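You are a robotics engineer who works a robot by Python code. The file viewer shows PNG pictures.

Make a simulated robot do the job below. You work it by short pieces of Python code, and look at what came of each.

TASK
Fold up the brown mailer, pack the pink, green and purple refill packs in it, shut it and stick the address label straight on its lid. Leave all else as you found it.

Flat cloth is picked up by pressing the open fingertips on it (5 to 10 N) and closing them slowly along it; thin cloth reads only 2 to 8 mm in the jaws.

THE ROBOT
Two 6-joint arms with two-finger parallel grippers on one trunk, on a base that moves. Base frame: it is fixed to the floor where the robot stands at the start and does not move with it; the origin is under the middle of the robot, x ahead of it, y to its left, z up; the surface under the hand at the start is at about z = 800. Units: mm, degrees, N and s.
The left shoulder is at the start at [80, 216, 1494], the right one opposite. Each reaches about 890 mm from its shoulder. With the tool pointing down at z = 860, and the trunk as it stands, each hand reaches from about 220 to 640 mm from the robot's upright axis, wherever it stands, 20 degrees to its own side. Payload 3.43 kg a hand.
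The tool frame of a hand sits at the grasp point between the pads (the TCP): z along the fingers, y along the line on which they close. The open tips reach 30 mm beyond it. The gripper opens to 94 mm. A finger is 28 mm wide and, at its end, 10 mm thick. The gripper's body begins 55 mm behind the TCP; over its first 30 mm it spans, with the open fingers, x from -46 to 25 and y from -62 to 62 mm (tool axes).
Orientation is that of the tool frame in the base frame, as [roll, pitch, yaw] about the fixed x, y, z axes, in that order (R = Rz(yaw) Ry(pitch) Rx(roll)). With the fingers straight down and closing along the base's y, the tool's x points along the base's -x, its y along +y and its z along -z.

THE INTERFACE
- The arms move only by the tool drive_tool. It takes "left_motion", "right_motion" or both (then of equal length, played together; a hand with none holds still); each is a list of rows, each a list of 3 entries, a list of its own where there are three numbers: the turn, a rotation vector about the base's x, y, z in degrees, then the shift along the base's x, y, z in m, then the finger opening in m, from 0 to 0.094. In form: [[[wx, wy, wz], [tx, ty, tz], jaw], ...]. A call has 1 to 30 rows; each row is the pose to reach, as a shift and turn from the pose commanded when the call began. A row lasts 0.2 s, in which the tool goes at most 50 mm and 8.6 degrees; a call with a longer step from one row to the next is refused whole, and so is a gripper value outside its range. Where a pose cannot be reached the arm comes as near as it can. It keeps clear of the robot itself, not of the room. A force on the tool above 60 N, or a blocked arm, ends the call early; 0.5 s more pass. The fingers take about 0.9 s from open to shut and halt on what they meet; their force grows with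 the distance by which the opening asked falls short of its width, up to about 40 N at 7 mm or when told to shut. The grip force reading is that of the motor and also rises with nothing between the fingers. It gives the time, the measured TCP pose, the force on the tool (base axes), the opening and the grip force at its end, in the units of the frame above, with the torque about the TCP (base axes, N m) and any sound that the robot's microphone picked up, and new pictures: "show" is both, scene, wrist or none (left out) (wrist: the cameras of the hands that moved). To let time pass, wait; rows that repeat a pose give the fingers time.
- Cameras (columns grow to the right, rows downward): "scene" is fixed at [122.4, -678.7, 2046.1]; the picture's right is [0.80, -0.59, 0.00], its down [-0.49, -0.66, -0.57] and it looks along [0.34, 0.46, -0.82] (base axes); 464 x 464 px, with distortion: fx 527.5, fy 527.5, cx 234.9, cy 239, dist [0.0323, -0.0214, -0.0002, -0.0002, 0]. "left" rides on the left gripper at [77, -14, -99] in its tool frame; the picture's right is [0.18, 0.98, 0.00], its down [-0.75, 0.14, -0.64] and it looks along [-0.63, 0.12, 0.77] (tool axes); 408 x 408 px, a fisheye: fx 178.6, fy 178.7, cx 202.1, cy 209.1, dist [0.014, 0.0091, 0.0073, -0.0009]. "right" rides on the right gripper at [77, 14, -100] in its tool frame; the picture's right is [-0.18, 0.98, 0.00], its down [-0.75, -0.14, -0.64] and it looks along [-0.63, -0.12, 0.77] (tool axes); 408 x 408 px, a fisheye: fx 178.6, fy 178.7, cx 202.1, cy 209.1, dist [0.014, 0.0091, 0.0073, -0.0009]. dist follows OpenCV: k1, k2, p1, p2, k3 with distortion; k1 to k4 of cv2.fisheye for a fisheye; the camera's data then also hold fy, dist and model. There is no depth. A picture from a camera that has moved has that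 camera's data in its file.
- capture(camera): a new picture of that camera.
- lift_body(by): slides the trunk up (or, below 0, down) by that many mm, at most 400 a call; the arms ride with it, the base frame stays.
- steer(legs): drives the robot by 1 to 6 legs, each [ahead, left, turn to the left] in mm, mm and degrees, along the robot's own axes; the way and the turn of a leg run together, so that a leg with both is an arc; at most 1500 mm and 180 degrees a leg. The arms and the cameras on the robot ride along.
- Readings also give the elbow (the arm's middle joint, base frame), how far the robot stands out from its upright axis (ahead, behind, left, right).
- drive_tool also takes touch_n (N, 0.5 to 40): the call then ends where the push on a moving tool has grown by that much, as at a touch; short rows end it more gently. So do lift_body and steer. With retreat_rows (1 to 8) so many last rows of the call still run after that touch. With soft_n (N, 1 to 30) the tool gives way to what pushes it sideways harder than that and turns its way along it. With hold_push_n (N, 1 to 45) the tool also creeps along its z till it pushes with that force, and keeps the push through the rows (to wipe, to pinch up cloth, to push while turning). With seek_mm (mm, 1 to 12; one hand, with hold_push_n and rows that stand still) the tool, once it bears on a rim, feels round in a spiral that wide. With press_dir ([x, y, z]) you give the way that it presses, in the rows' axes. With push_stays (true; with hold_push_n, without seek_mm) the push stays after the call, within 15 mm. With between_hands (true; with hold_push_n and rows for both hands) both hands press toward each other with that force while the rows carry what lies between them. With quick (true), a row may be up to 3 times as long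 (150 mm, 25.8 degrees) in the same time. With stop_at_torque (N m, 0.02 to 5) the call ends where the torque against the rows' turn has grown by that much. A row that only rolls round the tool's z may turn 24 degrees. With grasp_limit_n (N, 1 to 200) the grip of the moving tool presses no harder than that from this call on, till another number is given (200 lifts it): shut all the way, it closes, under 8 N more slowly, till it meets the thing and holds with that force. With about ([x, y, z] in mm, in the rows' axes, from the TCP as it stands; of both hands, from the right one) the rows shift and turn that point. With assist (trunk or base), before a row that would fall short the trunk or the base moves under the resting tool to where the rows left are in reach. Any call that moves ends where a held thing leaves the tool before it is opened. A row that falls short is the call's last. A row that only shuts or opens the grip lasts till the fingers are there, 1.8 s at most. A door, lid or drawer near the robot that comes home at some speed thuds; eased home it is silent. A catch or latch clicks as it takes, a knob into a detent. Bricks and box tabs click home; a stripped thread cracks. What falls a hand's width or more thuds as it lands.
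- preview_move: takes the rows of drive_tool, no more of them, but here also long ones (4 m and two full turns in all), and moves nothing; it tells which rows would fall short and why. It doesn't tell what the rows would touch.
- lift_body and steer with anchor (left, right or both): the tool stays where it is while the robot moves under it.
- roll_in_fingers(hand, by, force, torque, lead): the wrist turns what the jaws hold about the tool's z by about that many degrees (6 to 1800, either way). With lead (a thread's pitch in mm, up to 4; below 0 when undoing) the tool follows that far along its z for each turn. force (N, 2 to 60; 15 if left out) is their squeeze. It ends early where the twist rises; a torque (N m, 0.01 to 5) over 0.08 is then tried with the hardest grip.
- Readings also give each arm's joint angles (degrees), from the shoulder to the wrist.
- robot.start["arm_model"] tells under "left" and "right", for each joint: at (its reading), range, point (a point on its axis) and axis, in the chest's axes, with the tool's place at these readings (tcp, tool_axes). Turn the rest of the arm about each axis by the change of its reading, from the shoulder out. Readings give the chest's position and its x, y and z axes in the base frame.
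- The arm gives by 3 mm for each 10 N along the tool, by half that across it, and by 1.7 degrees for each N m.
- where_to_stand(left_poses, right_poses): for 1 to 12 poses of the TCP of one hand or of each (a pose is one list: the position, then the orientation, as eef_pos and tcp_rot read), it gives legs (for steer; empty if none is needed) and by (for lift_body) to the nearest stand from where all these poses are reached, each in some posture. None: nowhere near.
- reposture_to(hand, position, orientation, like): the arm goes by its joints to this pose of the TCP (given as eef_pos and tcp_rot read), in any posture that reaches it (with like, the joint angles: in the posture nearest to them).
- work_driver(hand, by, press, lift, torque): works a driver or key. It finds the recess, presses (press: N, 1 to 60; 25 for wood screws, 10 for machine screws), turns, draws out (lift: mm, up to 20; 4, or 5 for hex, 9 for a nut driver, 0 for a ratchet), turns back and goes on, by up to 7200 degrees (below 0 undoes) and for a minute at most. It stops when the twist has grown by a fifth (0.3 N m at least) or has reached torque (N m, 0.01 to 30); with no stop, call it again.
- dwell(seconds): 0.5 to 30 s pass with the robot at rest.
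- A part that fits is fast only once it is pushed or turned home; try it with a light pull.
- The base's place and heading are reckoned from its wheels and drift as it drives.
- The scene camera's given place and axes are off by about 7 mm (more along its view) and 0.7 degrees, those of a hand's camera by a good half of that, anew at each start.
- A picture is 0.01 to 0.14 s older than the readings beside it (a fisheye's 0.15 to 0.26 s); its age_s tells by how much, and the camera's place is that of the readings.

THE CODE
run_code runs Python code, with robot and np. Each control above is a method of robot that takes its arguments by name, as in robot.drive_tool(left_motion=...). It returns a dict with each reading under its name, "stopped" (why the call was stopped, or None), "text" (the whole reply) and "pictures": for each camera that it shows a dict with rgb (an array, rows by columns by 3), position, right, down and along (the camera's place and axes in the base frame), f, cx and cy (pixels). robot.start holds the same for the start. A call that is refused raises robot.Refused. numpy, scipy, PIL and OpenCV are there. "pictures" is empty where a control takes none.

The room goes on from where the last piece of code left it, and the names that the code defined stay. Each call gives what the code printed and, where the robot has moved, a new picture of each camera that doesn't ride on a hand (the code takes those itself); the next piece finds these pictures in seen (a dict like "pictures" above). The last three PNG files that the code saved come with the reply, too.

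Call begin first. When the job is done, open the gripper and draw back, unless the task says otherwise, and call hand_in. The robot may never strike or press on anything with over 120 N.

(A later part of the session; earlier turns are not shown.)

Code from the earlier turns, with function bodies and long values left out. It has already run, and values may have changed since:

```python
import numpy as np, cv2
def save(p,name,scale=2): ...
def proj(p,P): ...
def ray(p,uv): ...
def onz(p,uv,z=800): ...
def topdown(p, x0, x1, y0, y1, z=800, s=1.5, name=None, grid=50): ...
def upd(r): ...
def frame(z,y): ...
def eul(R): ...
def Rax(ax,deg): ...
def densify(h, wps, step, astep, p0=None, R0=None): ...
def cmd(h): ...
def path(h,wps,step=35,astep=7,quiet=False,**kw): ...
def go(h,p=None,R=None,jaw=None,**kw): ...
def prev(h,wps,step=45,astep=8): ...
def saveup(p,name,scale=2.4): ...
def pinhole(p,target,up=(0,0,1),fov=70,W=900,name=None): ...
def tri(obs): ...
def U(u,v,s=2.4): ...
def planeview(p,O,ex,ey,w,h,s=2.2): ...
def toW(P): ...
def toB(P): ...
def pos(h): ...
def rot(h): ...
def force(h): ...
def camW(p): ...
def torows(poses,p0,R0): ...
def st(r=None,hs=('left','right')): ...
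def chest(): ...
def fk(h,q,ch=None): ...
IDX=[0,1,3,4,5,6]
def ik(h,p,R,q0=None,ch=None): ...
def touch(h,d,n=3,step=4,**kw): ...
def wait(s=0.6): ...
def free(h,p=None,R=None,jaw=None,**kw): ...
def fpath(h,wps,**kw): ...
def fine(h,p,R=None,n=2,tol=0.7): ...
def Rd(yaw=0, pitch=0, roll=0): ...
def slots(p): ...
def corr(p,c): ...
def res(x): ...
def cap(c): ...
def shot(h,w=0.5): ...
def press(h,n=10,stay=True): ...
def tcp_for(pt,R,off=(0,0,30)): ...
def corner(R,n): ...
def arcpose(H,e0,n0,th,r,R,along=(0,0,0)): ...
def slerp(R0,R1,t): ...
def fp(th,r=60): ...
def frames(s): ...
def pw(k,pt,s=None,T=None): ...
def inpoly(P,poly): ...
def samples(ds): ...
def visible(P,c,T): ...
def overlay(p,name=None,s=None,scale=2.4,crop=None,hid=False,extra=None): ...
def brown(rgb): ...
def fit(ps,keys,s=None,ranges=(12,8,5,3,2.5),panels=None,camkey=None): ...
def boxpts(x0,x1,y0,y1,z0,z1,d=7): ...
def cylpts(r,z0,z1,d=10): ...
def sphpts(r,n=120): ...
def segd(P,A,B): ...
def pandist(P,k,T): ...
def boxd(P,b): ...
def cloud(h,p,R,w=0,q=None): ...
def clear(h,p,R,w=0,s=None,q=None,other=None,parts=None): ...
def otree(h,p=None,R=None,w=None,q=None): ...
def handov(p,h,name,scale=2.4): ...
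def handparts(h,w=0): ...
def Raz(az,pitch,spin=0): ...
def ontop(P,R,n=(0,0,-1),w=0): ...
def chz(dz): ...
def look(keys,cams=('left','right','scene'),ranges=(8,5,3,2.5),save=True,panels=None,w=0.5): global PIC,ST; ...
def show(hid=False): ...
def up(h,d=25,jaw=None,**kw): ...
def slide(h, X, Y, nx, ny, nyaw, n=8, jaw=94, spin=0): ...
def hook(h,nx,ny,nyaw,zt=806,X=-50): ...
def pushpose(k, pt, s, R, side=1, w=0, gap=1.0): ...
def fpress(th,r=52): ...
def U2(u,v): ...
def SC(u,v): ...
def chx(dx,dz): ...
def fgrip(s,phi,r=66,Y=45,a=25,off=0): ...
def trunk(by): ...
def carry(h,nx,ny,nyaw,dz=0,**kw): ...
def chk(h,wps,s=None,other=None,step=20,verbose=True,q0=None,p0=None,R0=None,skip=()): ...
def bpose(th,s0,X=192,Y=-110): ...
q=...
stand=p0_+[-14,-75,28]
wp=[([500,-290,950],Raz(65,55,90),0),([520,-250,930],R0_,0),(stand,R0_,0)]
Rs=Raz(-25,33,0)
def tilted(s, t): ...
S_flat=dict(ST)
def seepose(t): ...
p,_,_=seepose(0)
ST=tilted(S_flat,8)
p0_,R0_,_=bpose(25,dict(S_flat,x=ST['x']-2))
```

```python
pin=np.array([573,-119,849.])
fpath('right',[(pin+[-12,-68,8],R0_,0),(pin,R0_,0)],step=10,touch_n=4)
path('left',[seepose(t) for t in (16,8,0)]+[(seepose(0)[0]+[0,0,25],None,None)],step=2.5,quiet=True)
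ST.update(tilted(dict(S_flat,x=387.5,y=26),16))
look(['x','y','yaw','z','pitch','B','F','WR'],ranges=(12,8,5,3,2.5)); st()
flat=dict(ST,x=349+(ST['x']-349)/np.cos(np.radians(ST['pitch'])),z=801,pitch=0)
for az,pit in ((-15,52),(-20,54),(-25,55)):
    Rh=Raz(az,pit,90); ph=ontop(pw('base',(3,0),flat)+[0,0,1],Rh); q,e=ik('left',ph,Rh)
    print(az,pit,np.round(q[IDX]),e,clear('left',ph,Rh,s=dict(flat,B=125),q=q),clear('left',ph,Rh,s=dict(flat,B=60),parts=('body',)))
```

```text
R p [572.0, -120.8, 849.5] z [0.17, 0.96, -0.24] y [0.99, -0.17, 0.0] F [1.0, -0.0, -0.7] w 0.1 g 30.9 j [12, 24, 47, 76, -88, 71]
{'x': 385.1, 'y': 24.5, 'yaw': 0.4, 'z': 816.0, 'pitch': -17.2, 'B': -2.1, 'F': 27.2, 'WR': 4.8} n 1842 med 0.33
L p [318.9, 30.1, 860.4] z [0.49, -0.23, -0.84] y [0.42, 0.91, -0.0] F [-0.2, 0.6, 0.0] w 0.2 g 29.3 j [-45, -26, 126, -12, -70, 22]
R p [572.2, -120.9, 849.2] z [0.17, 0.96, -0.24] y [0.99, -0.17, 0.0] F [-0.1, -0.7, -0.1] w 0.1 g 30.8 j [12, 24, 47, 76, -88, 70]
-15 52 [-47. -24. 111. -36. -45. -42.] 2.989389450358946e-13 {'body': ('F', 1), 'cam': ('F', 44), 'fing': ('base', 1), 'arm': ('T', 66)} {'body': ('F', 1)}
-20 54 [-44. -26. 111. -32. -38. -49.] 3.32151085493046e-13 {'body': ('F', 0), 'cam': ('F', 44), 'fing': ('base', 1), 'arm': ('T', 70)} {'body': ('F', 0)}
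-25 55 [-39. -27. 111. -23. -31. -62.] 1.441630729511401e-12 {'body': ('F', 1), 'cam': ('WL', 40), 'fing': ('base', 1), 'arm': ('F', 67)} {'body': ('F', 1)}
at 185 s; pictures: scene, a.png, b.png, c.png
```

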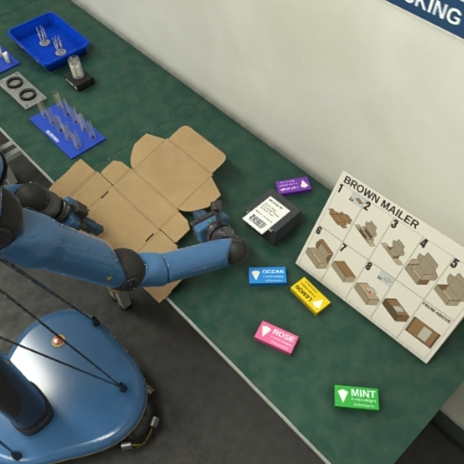

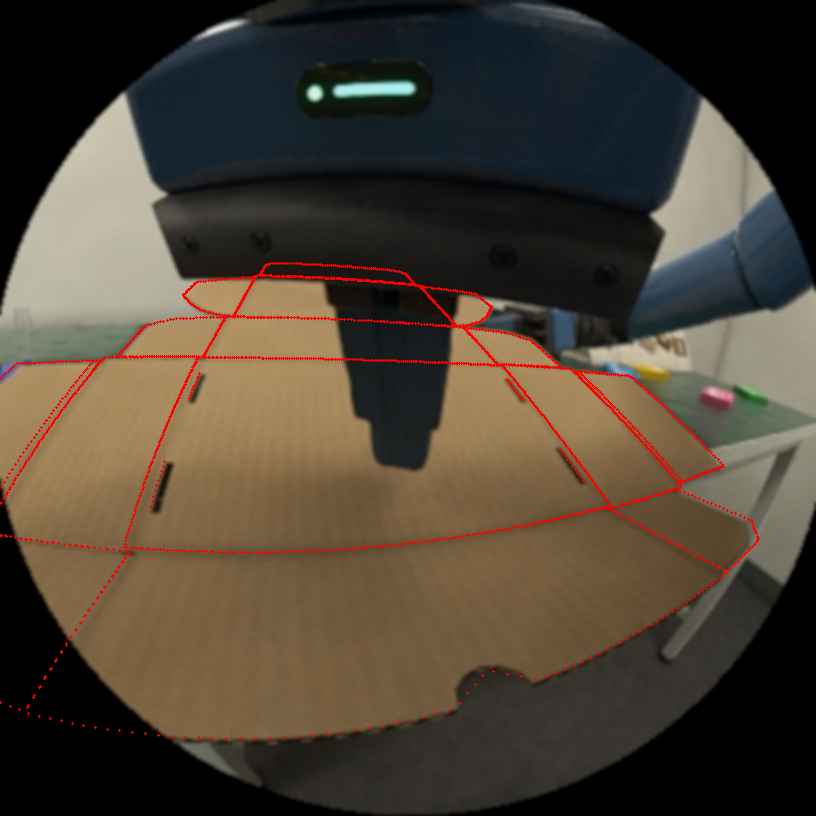

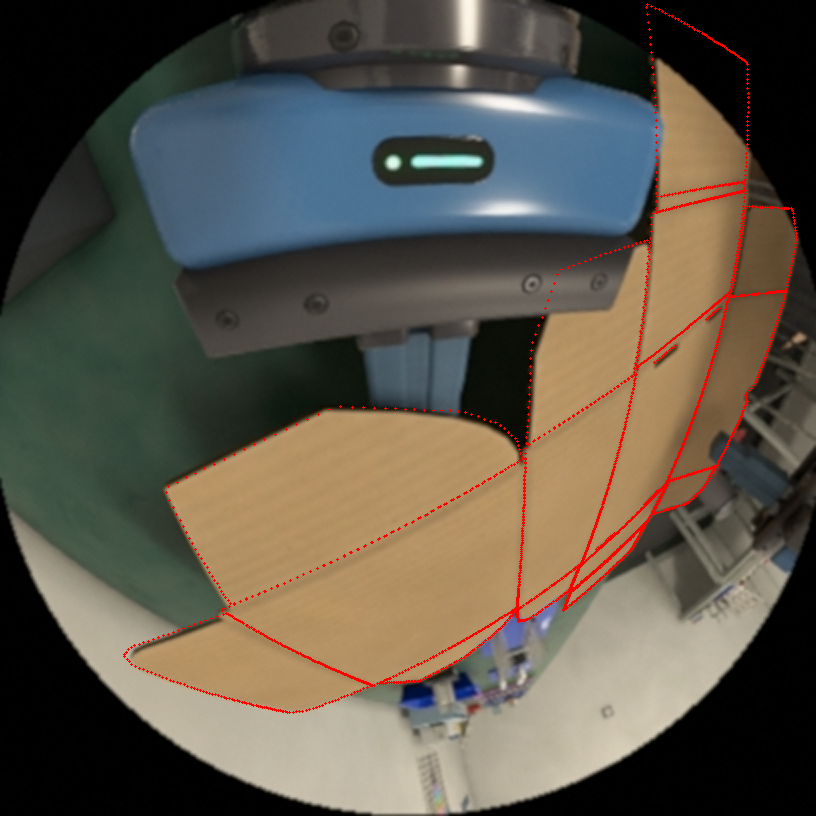

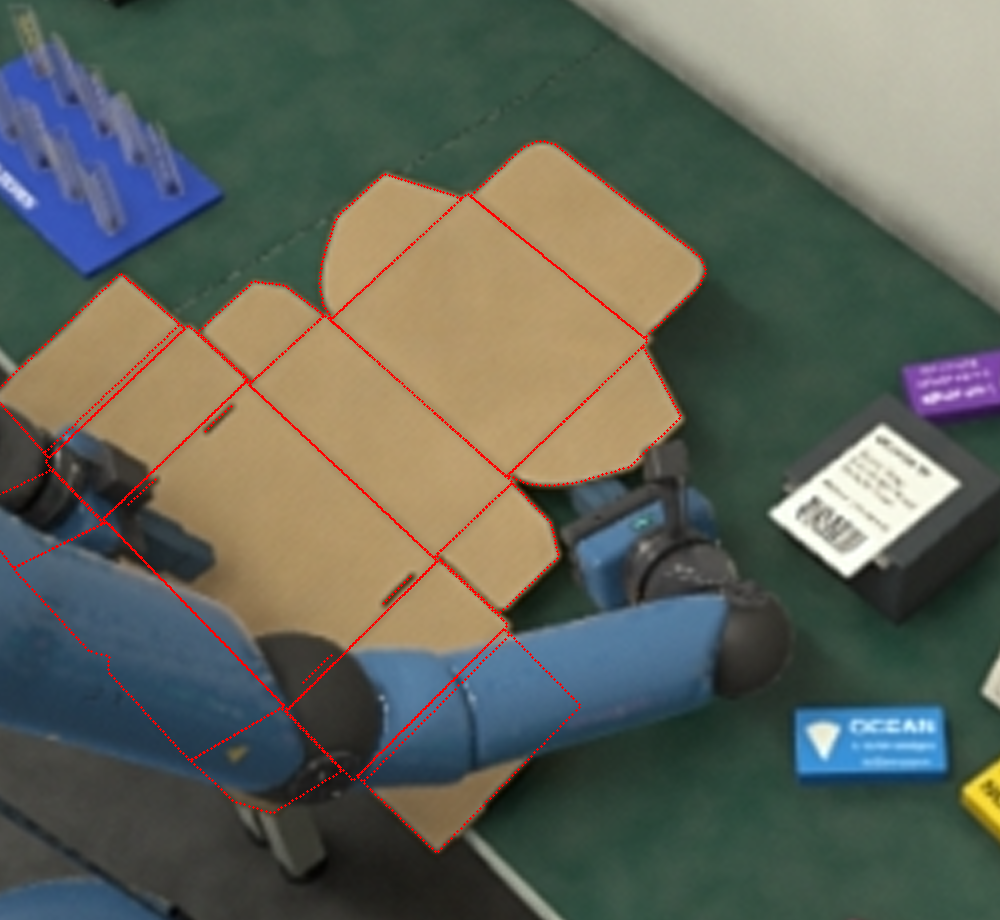

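```python
Rh=Raz(-15,50,90); ph=ontop(pw('base',(4,-5),flat)+[0,0,1],Rh)
wp=[(pos('left')+[30,0,25],slerp(rot('left'),Rh,.4),0),(ph+[0,0,40],Rh,0),(ph+[0,0,22],Rh,0)]
chk('left',wp,other=otree('right')); t=prev('left',wp+[(ph,Rh,0)]); print(t)
if t.startswith('every'):
    fpath('left',wp,step=15)
    for dz in (12,6,2,-1):
        go('left',ph+[0,0,dz],step=2,quiet=True); wait(.6); st()
    ST.update(flat,B=28)
    look(['x','y','yaw','z','pitch','B','lid','F','WR'],ranges=(14,10,6,4,2.5))
```

```text
left ikerr 0.0 {'body': ('F', 41), 'cam': ('F', 79), 'fing': ('base', 5), 'arm': ('F', 131)} qmin [-48, -25, 115, -32, -71, -49] qmax [-46, -23, 126, -14, -51, 16]
every row is in reach
L p [375.0, 22.9, 850.1] z [0.74, -0.2, -0.64] y [0.62, -0.17, 0.77] F [0.5, 0.3, 0.2] w 0.2 g 28.7 j [-47, -24, 116, -31, -51, -48]
L p [374.7, 23.4, 841.4] z [0.74, -0.2, -0.64] y [0.62, -0.17, 0.77] F [0.1, 0.2, 3.2] w 0.2 g 28.5 j [-47, -24, 114, -32, -50, -46]
R p [572.0, -121.0, 849.1] z [0.17, 0.96, -0.24] y [0.98, -0.17, 0.0] F [0.6, 0.5, -0.9] w 0.1 g 31.1 j [12, 24, 47, 76, -88, 70]
L p [375.1, 23.3, 838.1] z [0.74, -0.21, -0.63] y [0.61, -0.17, 0.77] F [0.7, -0.4, 7.2] w 0.2 g 28.7 j [-47, -24, 113, -33, -49, -46]
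R p [572.4, -121.5, 848.2] z [0.17, 0.96, -0.24] y [0.99, -0.17, 0.0] F [-0.2, -0.2, -2.3] w 0.1 g 31.1 j [12, 24, 47, 76, -88, 70]
L p [377.4, 23.0, 835.4] z [0.75, -0.2, -0.63] y [0.61, -0.17, 0.77] F [2.1, 4.1, 10.6] w 0.2 g 28.3 j [-47, -23, 112, -33, -48, -45]
R p [572.4, -121.3, 848.2] z [0.17, 0.96, -0.24] y [0.99, -0.17, 0.0] F [0.0, 0.2, -2.5] w 0.1 g 31.2 j [12, 24, 47, 76, -88, 70]
L p [376.1, 23.3, 832.6] z [0.75, -0.2, -0.63] y [0.61, -0.17, 0.77] F [1.7, 3.3, 12.7] w 0.2 g 28.5 j [-47, -23, 112, -34, -48, -45]
R p [572.3, -121.4, 848.2] z [0.17, 0.96, -0.24] y [0.98, -0.17, 0.0] F [-0.3, -0.8, -3.1] w 0.1 g 30.9 j [12, 24, 47, 76, -88, 70]
{'x': 387.4, 'y': 25.2, 'yaw': 0.5, 'z': 807.8, 'pitch': -6.3, 'B': 15.0, 'lid': 0.4, 'F': 28.7, 'WR': 18.3} n 1571 med 0.3
at 195 s; pictures: scene, a.png, b.png, c.png
```

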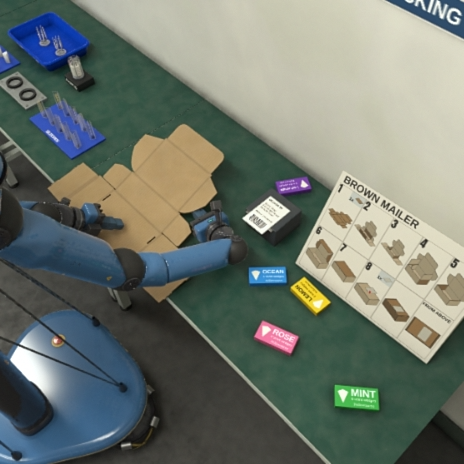

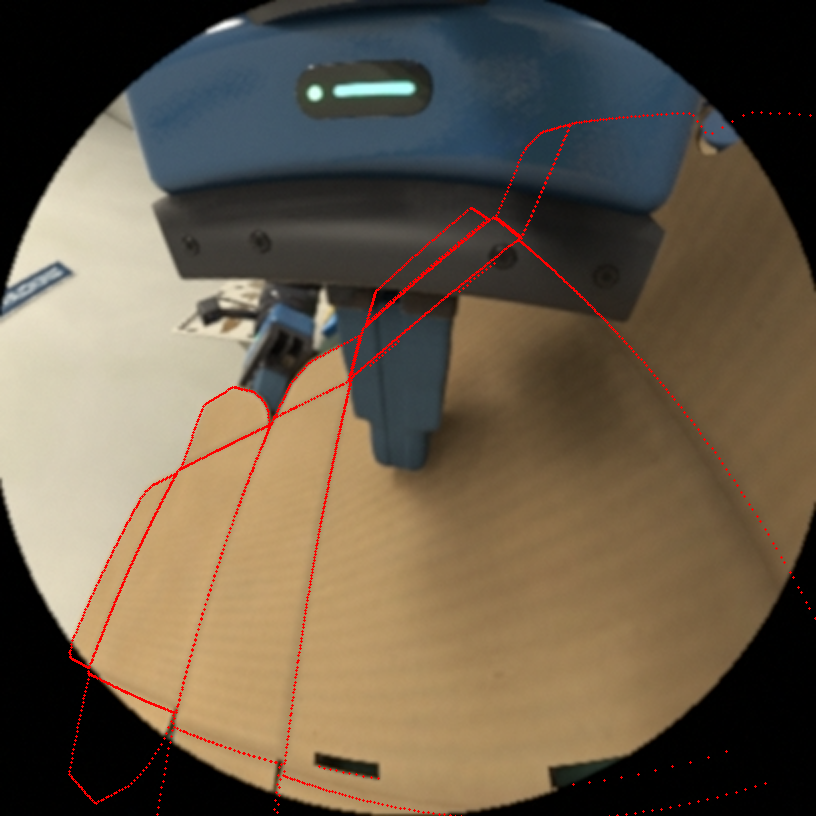

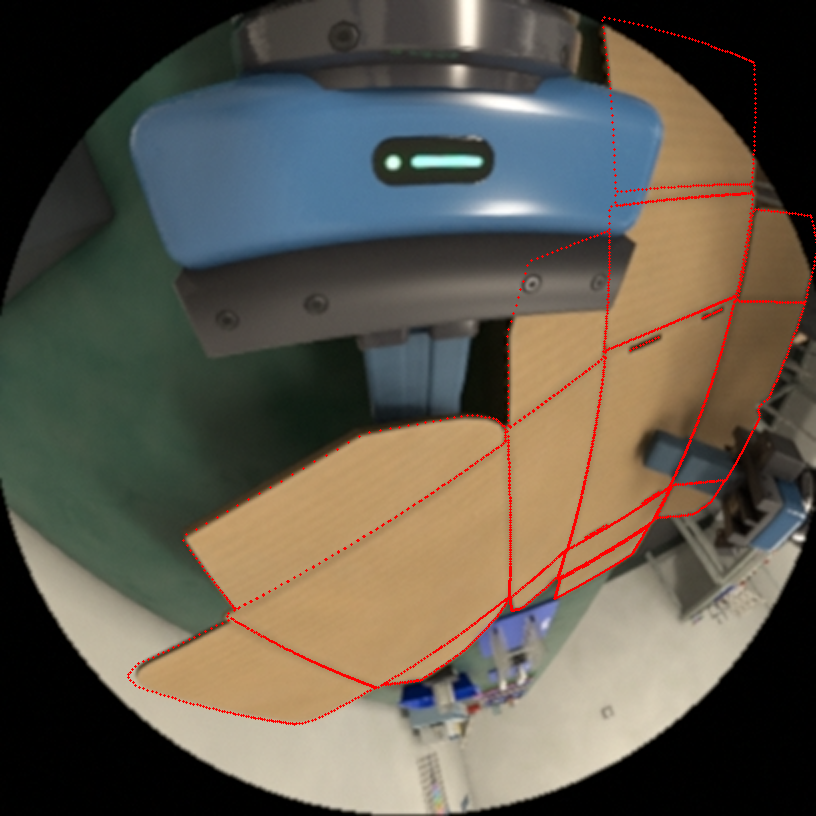

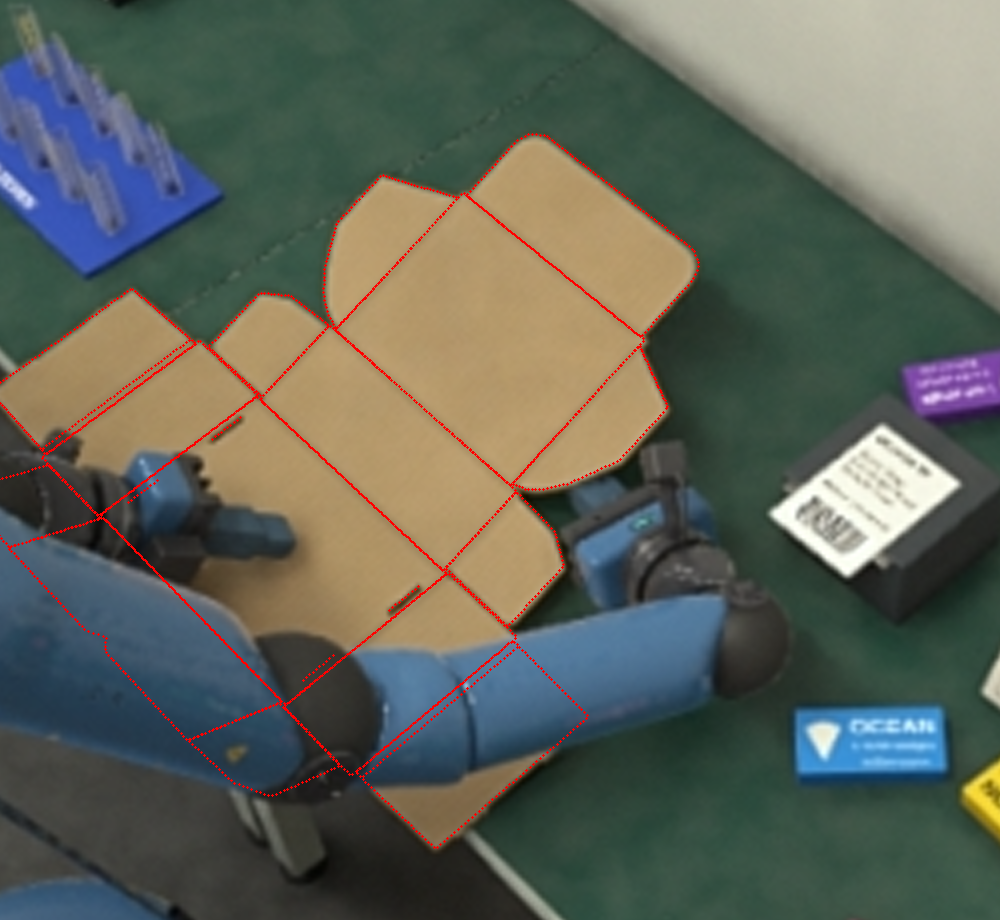

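```python
for dz in (-4,-7,-9,-11):
    go('left',ph+[0,0,dz],step=1.5,quiet=True); wait(.6); st(hs=('left',))
    if force('left')[2]>20: break
ST.update(z=801,pitch=0,B=27)
look(['x','y','yaw','z','pitch','B','lid','F','WR'],save=False)
flat=dict(ST,z=801,pitch=0,lid=0,WR=0)
def bp(th):
    p,R,s=bpose(th,flat,X=np.interp(th,[30,90],[198,186]),Y=-108); return (p,R,0)
print(bp(28)[0],pos('right'))
for ths in ((35,45),(55,65),(75,90)):
    path('right',[bp(t) for t in ths],step=7,astep=4,quiet=True); wait(.6); st()
ST['B']=88
look(['x','y','yaw','z','pitch','B','lid','F','WR'],ranges=(14,10,6,4,2.5))
```

```text
L p [375.0, 22.7, 830.7] z [0.75, -0.2, -0.63] y [0.61, -0.17, 0.78] F [2.9, 1.2, 14.2] w 0.2 g 28.6 j [-47, -23, 112, -34, -47, -44]
L p [375.7, 23.3, 827.6] z [0.75, -0.2, -0.63] y [0.61, -0.17, 0.78] F [2.8, 3.3, 14.9] w 0.2 g 29.2 j [-47, -23, 111, -34, -47, -44]
L p [376.2, 22.8, 827.7] z [0.75, -0.21, -0.63] y [0.6, -0.17, 0.78] F [4.3, 3.4, 17.0] w 0.2 g 29.2 j [-47, -23, 111, -35, -46, -44]
L p [376.1, 22.8, 827.3] z [0.75, -0.21, -0.62] y [0.6, -0.17, 0.78] F [3.0, 5.0, 20.8] w 0.2 g 28.5 j [-47, -23, 110, -35, -46, -43]
{'x': 387.4, 'y': 24.5, 'yaw': 0.5, 'z': 802.7, 'pitch': 0.2, 'B': 25.5, 'lid': 1.6, 'F': 29.6, 'WR': 24.5} n 1665 med 0.29
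[ 576.75937389 -115.40235628  852.12544955] [ 572.07616937 -121.6768936   848.6       ]
L p [376.1, 22.7, 827.3] z [0.75, -0.2, -0.62] y [0.6, -0.16, 0.78] F [2.8, 3.5, 20.3] w 0.2 g 29.0 j [-47, -23, 111, -35, -46, -43]
R p [555.5, -117.4, 880.9] z [0.1, 0.97, -0.21] y [0.99, -0.1, 0.0] F [3.7, -2.9, -1.3] w 0.1 g 31.3 j [12, 21, 57, 76, -94, 76]
L p [376.0, 22.7, 827.4] z [0.75, -0.21, -0.62] y [0.6, -0.17, 0.78] F [2.7, 5.7, 19.6] w 0.2 g 29.1 j [-47, -23, 111, -35, -46, -43]
R p [521.9, -116.1, 901.1] z [0.02, 0.97, -0.22] y [1.0, -0.02, 0.0] F [2.4, -2.3, -0.7] w 0.1 g 30.7 j [13, 16, 68, 76, -100, 82]
L p [375.9, 22.6, 827.4] z [0.75, -0.21, -0.62] y [0.6, -0.17, 0.78] F [2.7, 3.2, 20.1] w 0.2 g 28.5 j [-47, -23, 110, -35, -46, -43]
R p [475.4, -113.8, 919.9] z [-0.08, 0.95, -0.31] y [1.0, 0.08, 0.0] F [1.6, -1.4, -0.4] w 0.1 g 30.9 j [13, 10, 82, 72, -107, 87]
{'x': 386.4, 'y': 24.2, 'yaw': 0.6, 'z': 803.3, 'pitch': 0.8, 'B': 81.7, 'lid': 15.1, 'F': 25.4, 'WR': 17.0} n 1314 med 0.41
at 208 s; pictures: scene, a.png, b.png, c.png
```

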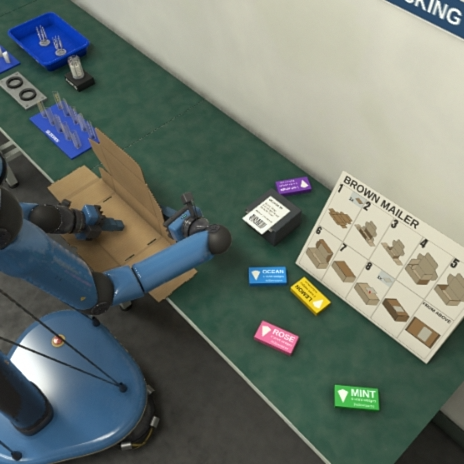

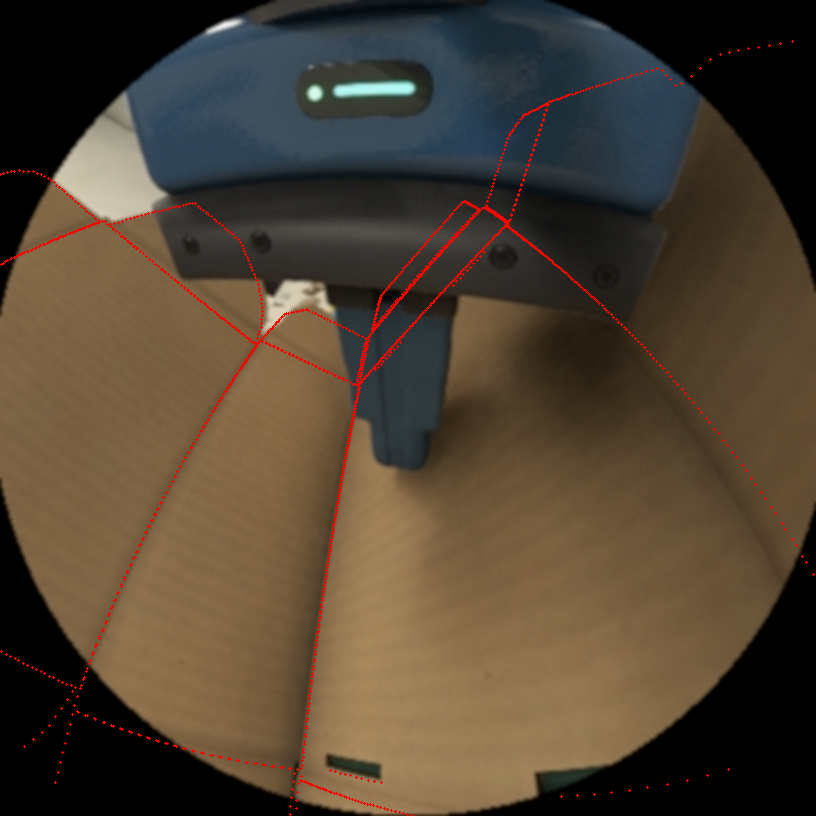

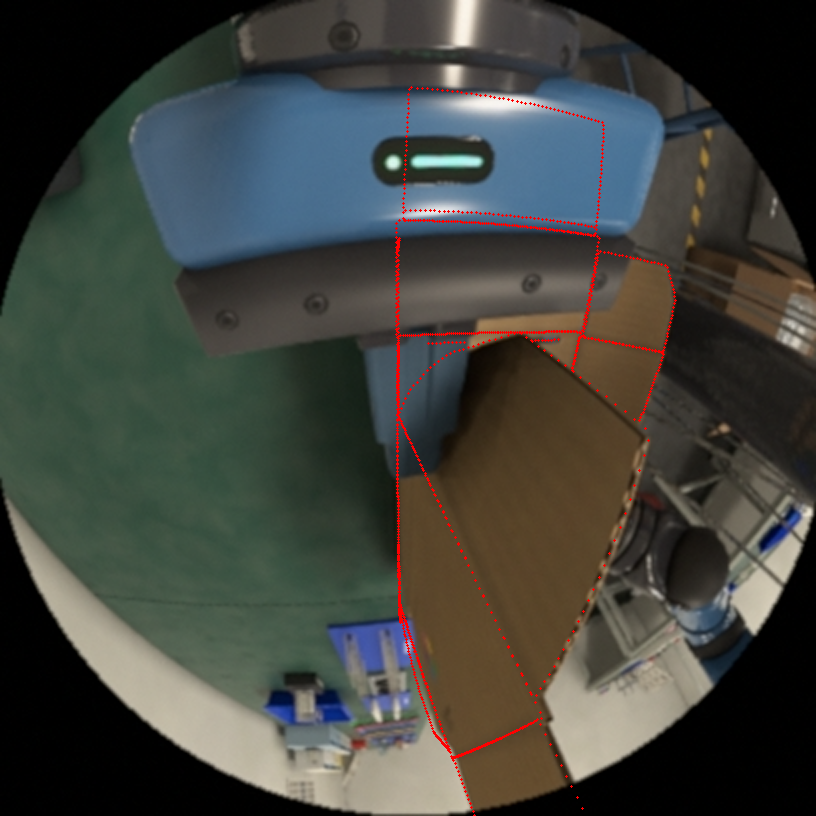

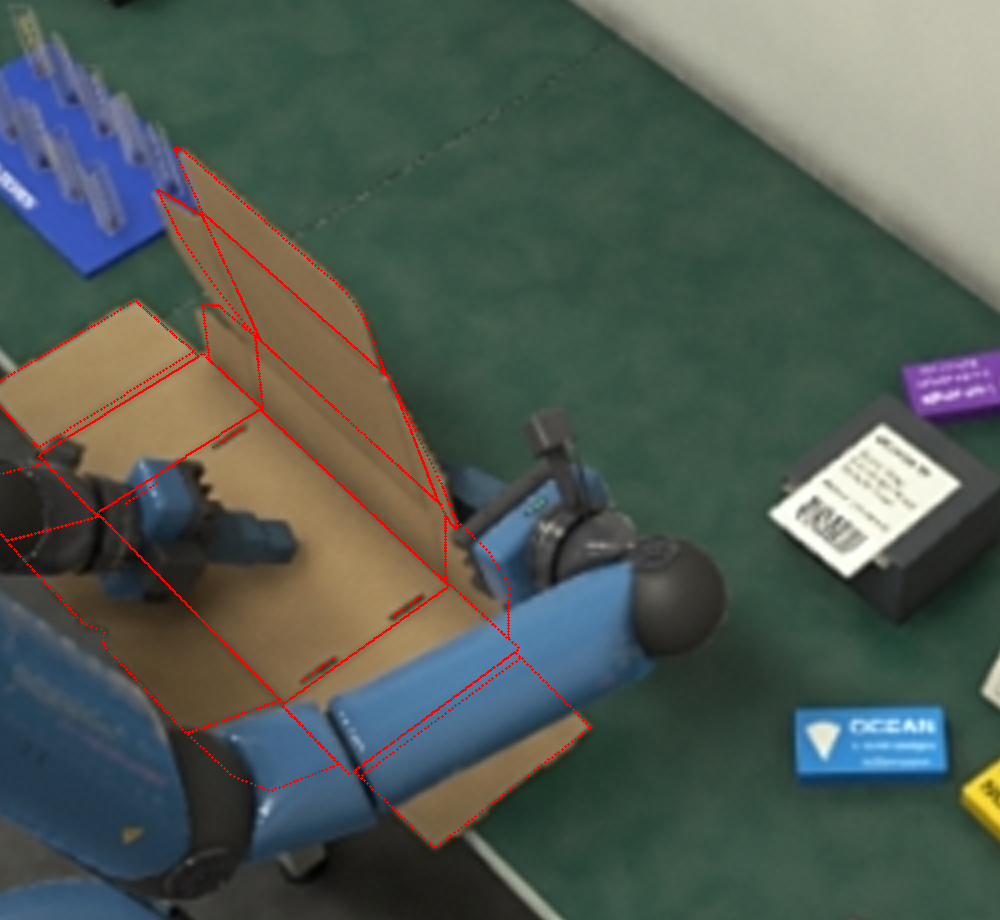

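```python
path('right',[bp(t) for t in (75,60,45,38)],step=9,astep=4,quiet=True)
ST.update(B=52,lid=5,WR=10)
look(['x','y','yaw','B','lid','F','WR'],ranges=(14,10,6,4,2.5),w=1); st()
flat=dict(ST,z=801,pitch=0)
def bp2(th,X=138,Y=-98):
    s=dict(flat,B=th); az=np.interp(th,[40,90,125],[88,96,96]); pit=np.interp(th,[40,90,125],[74,72,66])
    R=Raz(az+s['yaw'],pit,180); return (pushpose('B',(X,Y),s,R),R,0)
q=None
for th in (45,60,90,110,125):
    p,R,_=bp2(th); q,e=ik('right',p,R,q); print(th,np.round(p),np.round(q[IDX]),round(e,1),clear('right',p,R,s=dict(flat,B=th),q=q,other=otree('left')))
```

```text
{'x': 387.2, 'y': 22.9, 'yaw': 0.6, 'B': 53.6, 'lid': -1.7, 'F': 27.1, 'WR': 11.0} n 1768 med 0.32
L p [375.8, 22.5, 827.4] z [0.75, -0.2, -0.62] y [0.6, -0.16, 0.78] F [2.5, 3.3, 19.4] w 0.2 g 28.6 j [-47, -23, 110, -35, -46, -43]
R p [565.0, -116.3, 869.9] z [0.13, 0.96, -0.23] y [0.99, -0.13, 0.0] F [-0.8, -0.7, 0.4] w 0.1 g 31.4 j [12, 22, 54, 76, -91, 74]
45 [ 518. -107.  841.] [ 11.  18.  55.  71. -95.  71.] 0.0 {'body': ('eBR', 6), 'cam': ('WR', 28), 'fing': ('eBR', 0), 'arm': ('ocean', 46)}
60 [ 506. -106.  852.] [ 11.  17.  60.  70. -98.  74.] 0.0 {'body': ('eBR', 7), 'cam': ('WR', 13), 'fing': ('B', 0), 'arm': ('ocean', 58)}
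90 [ 476. -103.  871.] [  11.   13.   70.   69. -104.   78.] 0.0 {'body': ('eBR', 6), 'cam': ('WR', 25), 'fing': ('eBR', 0), 'arm': ('ocean', 84)}
110 [453. -96. 886.] [  10.    7.   82.   68. -105.   83.] 0.0 {'body': ('WR', 3), 'cam': ('WR', 63), 'fing': ('eBR', 1), 'arm': ('WR', 76)}
125 [438. -95. 879.] [  10.    5.   86.   65. -105.   84.] 0.0 {'body': ('WR', 9), 'cam': ('WR', 88), 'fing': ('B', 1), 'arm': ('WR', 68)}
at 212 s; pictures: scene, a.png, b.png, c.png
```

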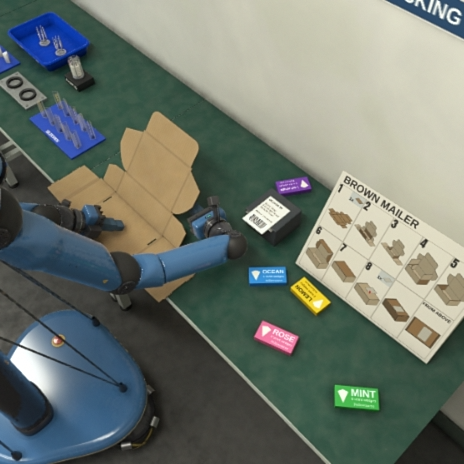

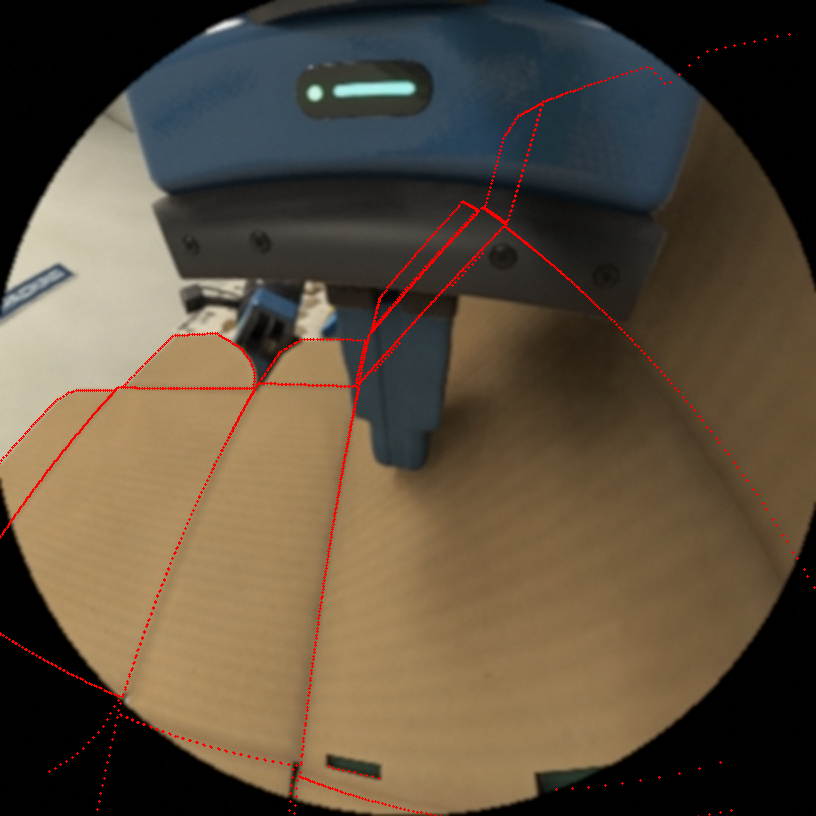

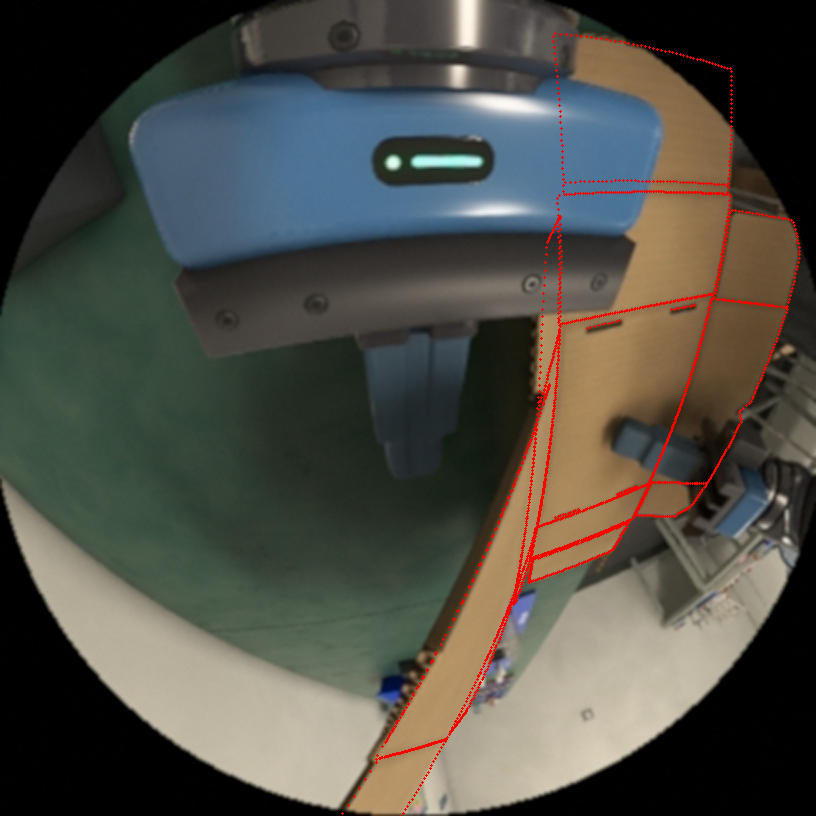

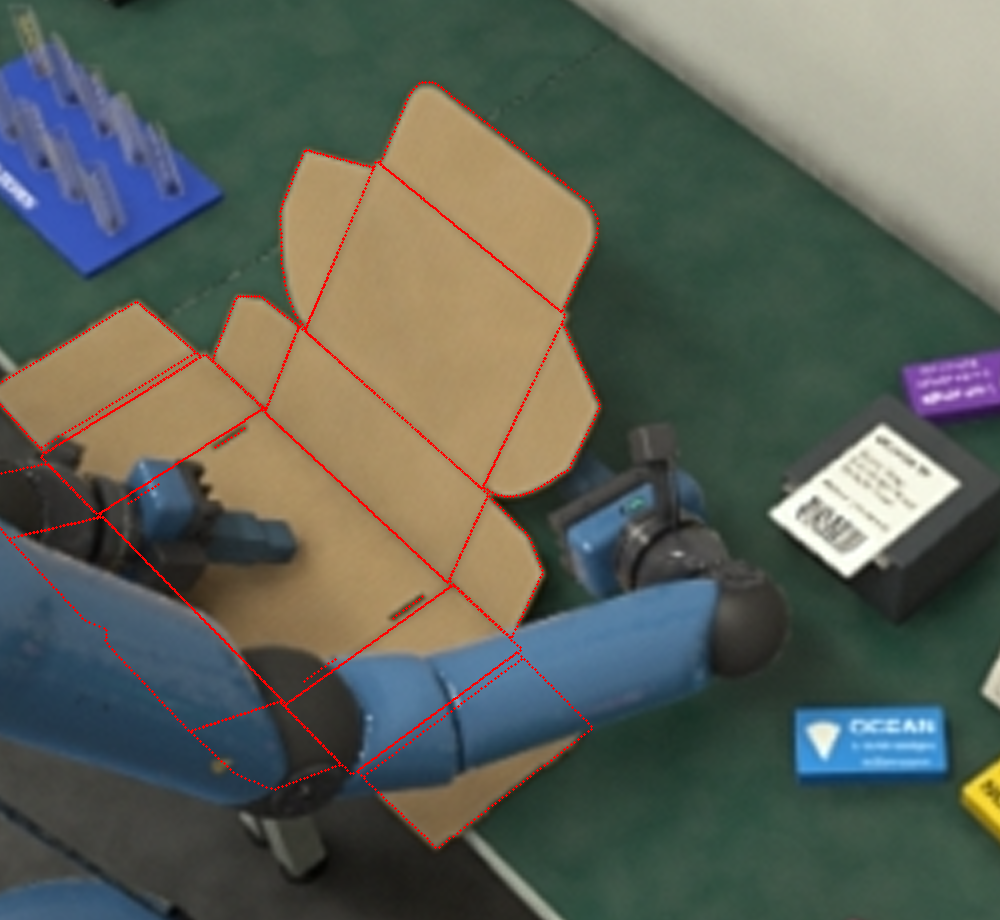

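```python
def bp2(th,X=139,Y=-102):
    s=dict(flat,B=th); az=np.interp(th,[40,90,125],[88,96,96]); pit=np.interp(th,[40,90,125],[74,72,66])
    R=Raz(az+s['yaw'],pit,180); return (pushpose('B',(X,Y),s,R),R,0)
fpath('right',[bp2(45)],step=8,touch_n=5)
for ths in ((55,65,75,85,95),(105,112),(119,)):
    path('right',[bp2(t) for t in ths],step=6,astep=4,quiet=True); wait(.6); st()
ST.update(B=117,lid=0)
look(['x','y','yaw','B','lid','T','eBR','WR'],ranges=(14,10,6,4,2.5),save=False)
overlay(PIC['scene'],'d.png',scale=4,crop=(50,90,300,320))
path('right',[bp2(t) for t in (110,100,90,80,70,62)],step=6,astep=4,quiet=True)
ST.update(B=88,lid=0)
look(['x','y','yaw','B','lid','T','eBR','WR'],ranges=(14,10,6,4,2.5),w=2); st()
```

```text
R p [517.4, -111.0, 841.3] z [0.01, 0.96, -0.27] y [1.0, -0.01, 0.0] F [0.1, 0.6, -0.9] w 0.1 g 31.1 j [12, 18, 55, 72, -96, 71]
L p [375.8, 22.4, 827.4] z [0.75, -0.21, -0.63] y [0.6, -0.16, 0.78] F [2.8, 3.0, 20.5] w 0.2 g 28.6 j [-47, -23, 111, -35, -46, -43]
R p [471.0, -103.6, 881.5] z [-0.11, 0.94, -0.32] y [0.99, 0.11, -0.0] F [3.2, -1.5, -1.6] w 0.1 g 31.2 j [11, 11, 75, 69, -105, 80]
L p [375.7, 22.3, 827.4] z [0.75, -0.21, -0.63] y [0.6, -0.16, 0.78] F [1.7, 1.8, 19.5] w 0.2 g 28.7 j [-47, -23, 111, -35, -46, -43]
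R p [449.5, -101.6, 886.6] z [-0.11, 0.92, -0.37] y [0.99, 0.12, 0.0] F [2.7, -0.1, -1.3] w 0.1 g 31.0 j [11, 7, 83, 67, -106, 83]
L p [375.7, 22.3, 827.4] z [0.75, -0.21, -0.63] y [0.6, -0.16, 0.78] F [2.0, 2.6, 19.8] w 0.2 g 29.1 j [-47, -23, 111, -35, -46, -43]
R p [442.9, -99.3, 883.2] z [-0.11, 0.92, -0.39] y [0.99, 0.12, 0.0] F [2.5, 0.3, 1.1] w 0.1 g 31.0 j [11, 6, 84, 66, -106, 83]
{'x': 387.6, 'y': 23.8, 'yaw': 0.5, 'B': 109.3, 'lid': 8.9, 'T': 21.0, 'eBR': -5.4, 'WR': 30.5} n 1062 med 0.38
{'x': 388.2, 'y': 24.2, 'yaw': 0.7, 'B': 82.7, 'lid': 0.5, 'T': 38.3, 'eBR': 3.3, 'WR': 12.4} n 1372 med 0.32
L p [375.2, 22.9, 826.0] z [0.75, -0.21, -0.63] y [0.6, -0.16, 0.78] F [2.9, 3.0, 19.0] w 0.2 g 28.7 j [-47, -23, 110, -35, -46, -43]
R p [503.8, -111.0, 854.6] z [-0.04, 0.96, -0.29] y [1.0, 0.04, -0.0] F [-0.4, -0.3, -1.2] w 0.1 g 31.0 j [12, 16, 61, 70, -100, 74]
at 227 s; pictures: scene, a.png, b.png, c.png
```

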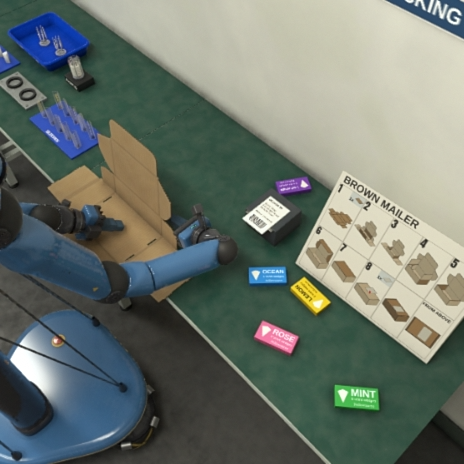

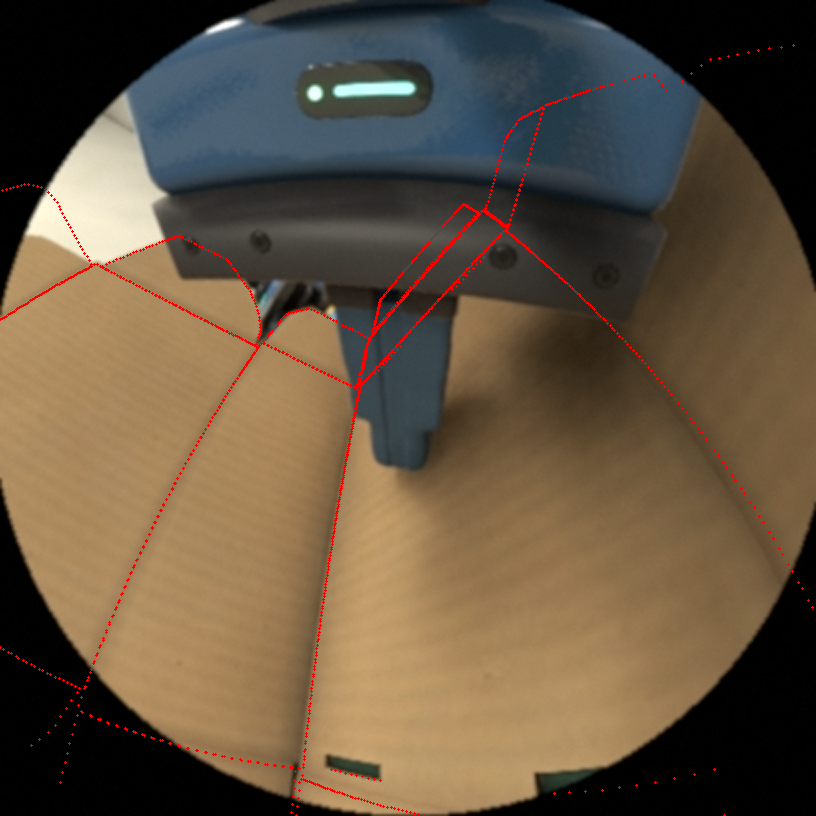

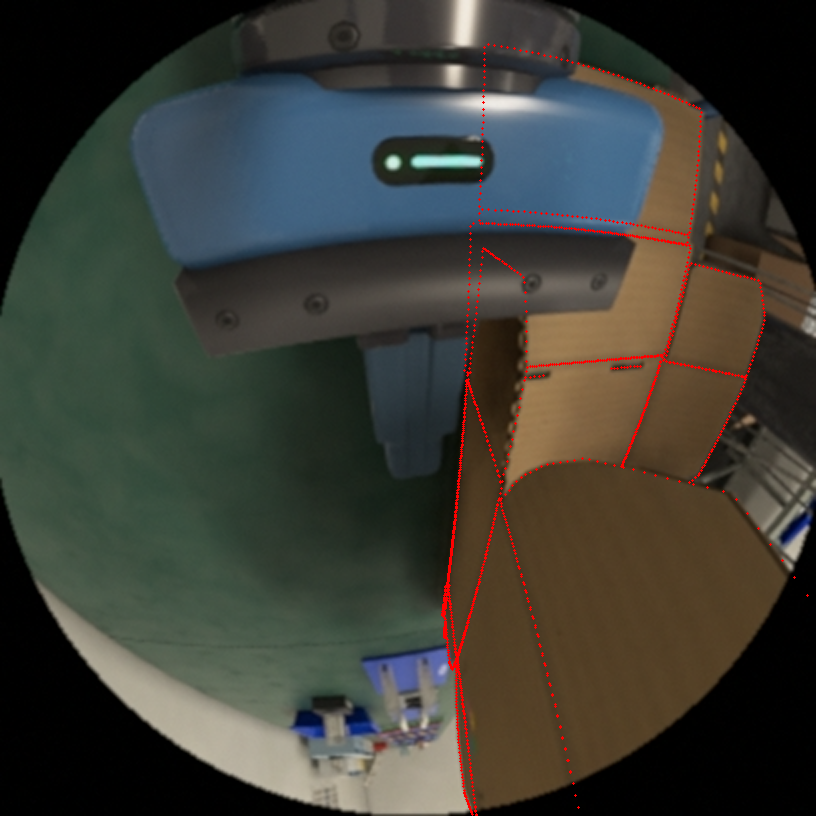

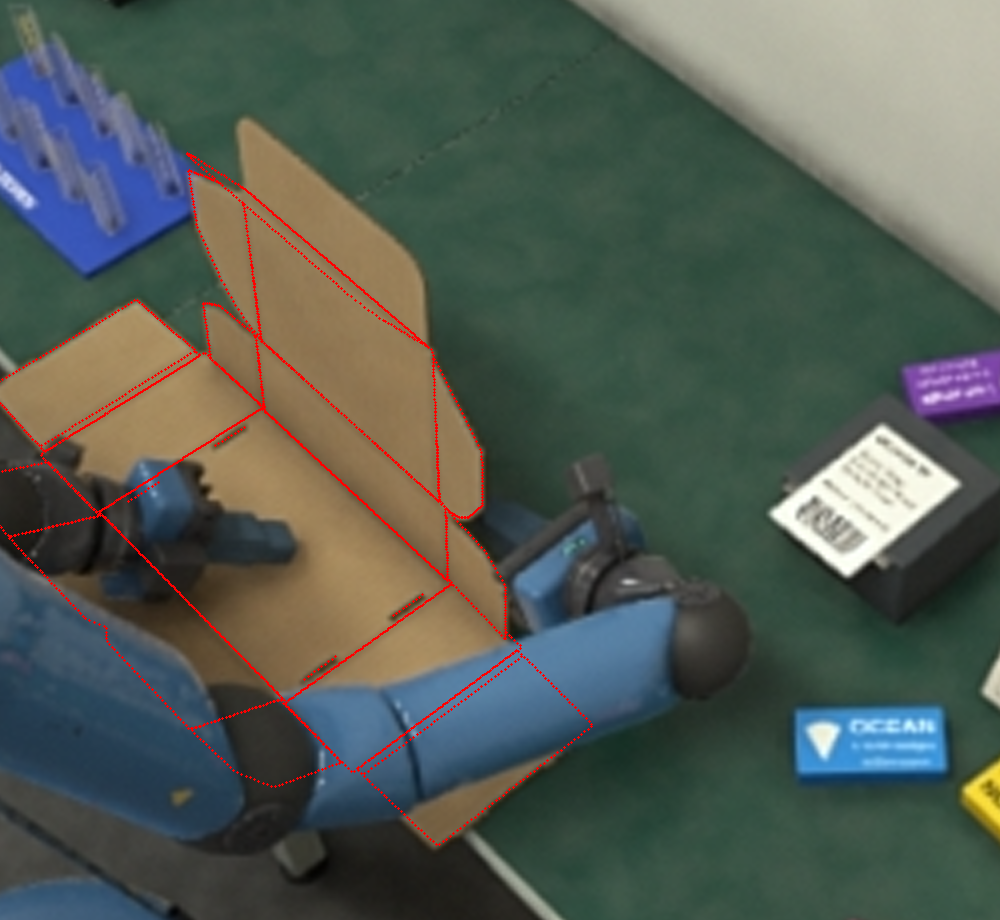

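```python
ST.update(T=0); flat=dict(ST,z=801,pitch=0,lid=0)
path('right',[bp2(t) for t in (75,85,95,105,115,121,126)],step=6,astep=4,quiet=True); wait(.6); st()
pk={c:cap(c) for c in ('left','right','scene')}
path('right',[bp2(t) for t in (118,110,100,90,80,70,62)],step=6,astep=4,quiet=True)
ST.update(B=89,lid=0)
look(['x','y','yaw','B','lid','eBR','WR'],ranges=(10,6,4,2.5),w=2); st()
overlay(pk['left'],'a.png',s=dict(ST,B=120),scale=2)
```

```text
L p [375.0, 22.8, 826.0] z [0.75, -0.21, -0.63] y [0.6, -0.17, 0.78] F [2.3, 2.6, 19.4] w 0.2 g 28.6 j [-47, -23, 110, -35, -46, -43]
R p [436.8, -98.5, 879.4] z [-0.1, 0.91, -0.4] y [0.99, 0.11, 0.0] F [1.7, 0.4, 3.0] w 0.1 g 31.3 j [10, 5, 86, 66, -106, 83]
{'x': 387.6, 'y': 24.4, 'yaw': 0.8, 'B': 91.1, 'lid': 1.1, 'eBR': 2.0, 'WR': 11.1} n 1350 med 0.3
L p [375.0, 22.8, 826.0] z [0.75, -0.21, -0.63] y [0.6, -0.17, 0.78] F [2.5, 1.5, 19.1] w 0.2 g 28.8 j [-47, -23, 111, -35, -46, -43]
R p [506.0, -109.0, 853.2] z [-0.05, 0.96, -0.29] y [1.0, 0.05, -0.01] F [0.6, -0.7, 0.0] w 0.1 g 31.2 j [12, 17, 60, 70, -100, 74]
at 237 s; pictures: scene, b.png, c.png, a.png
```

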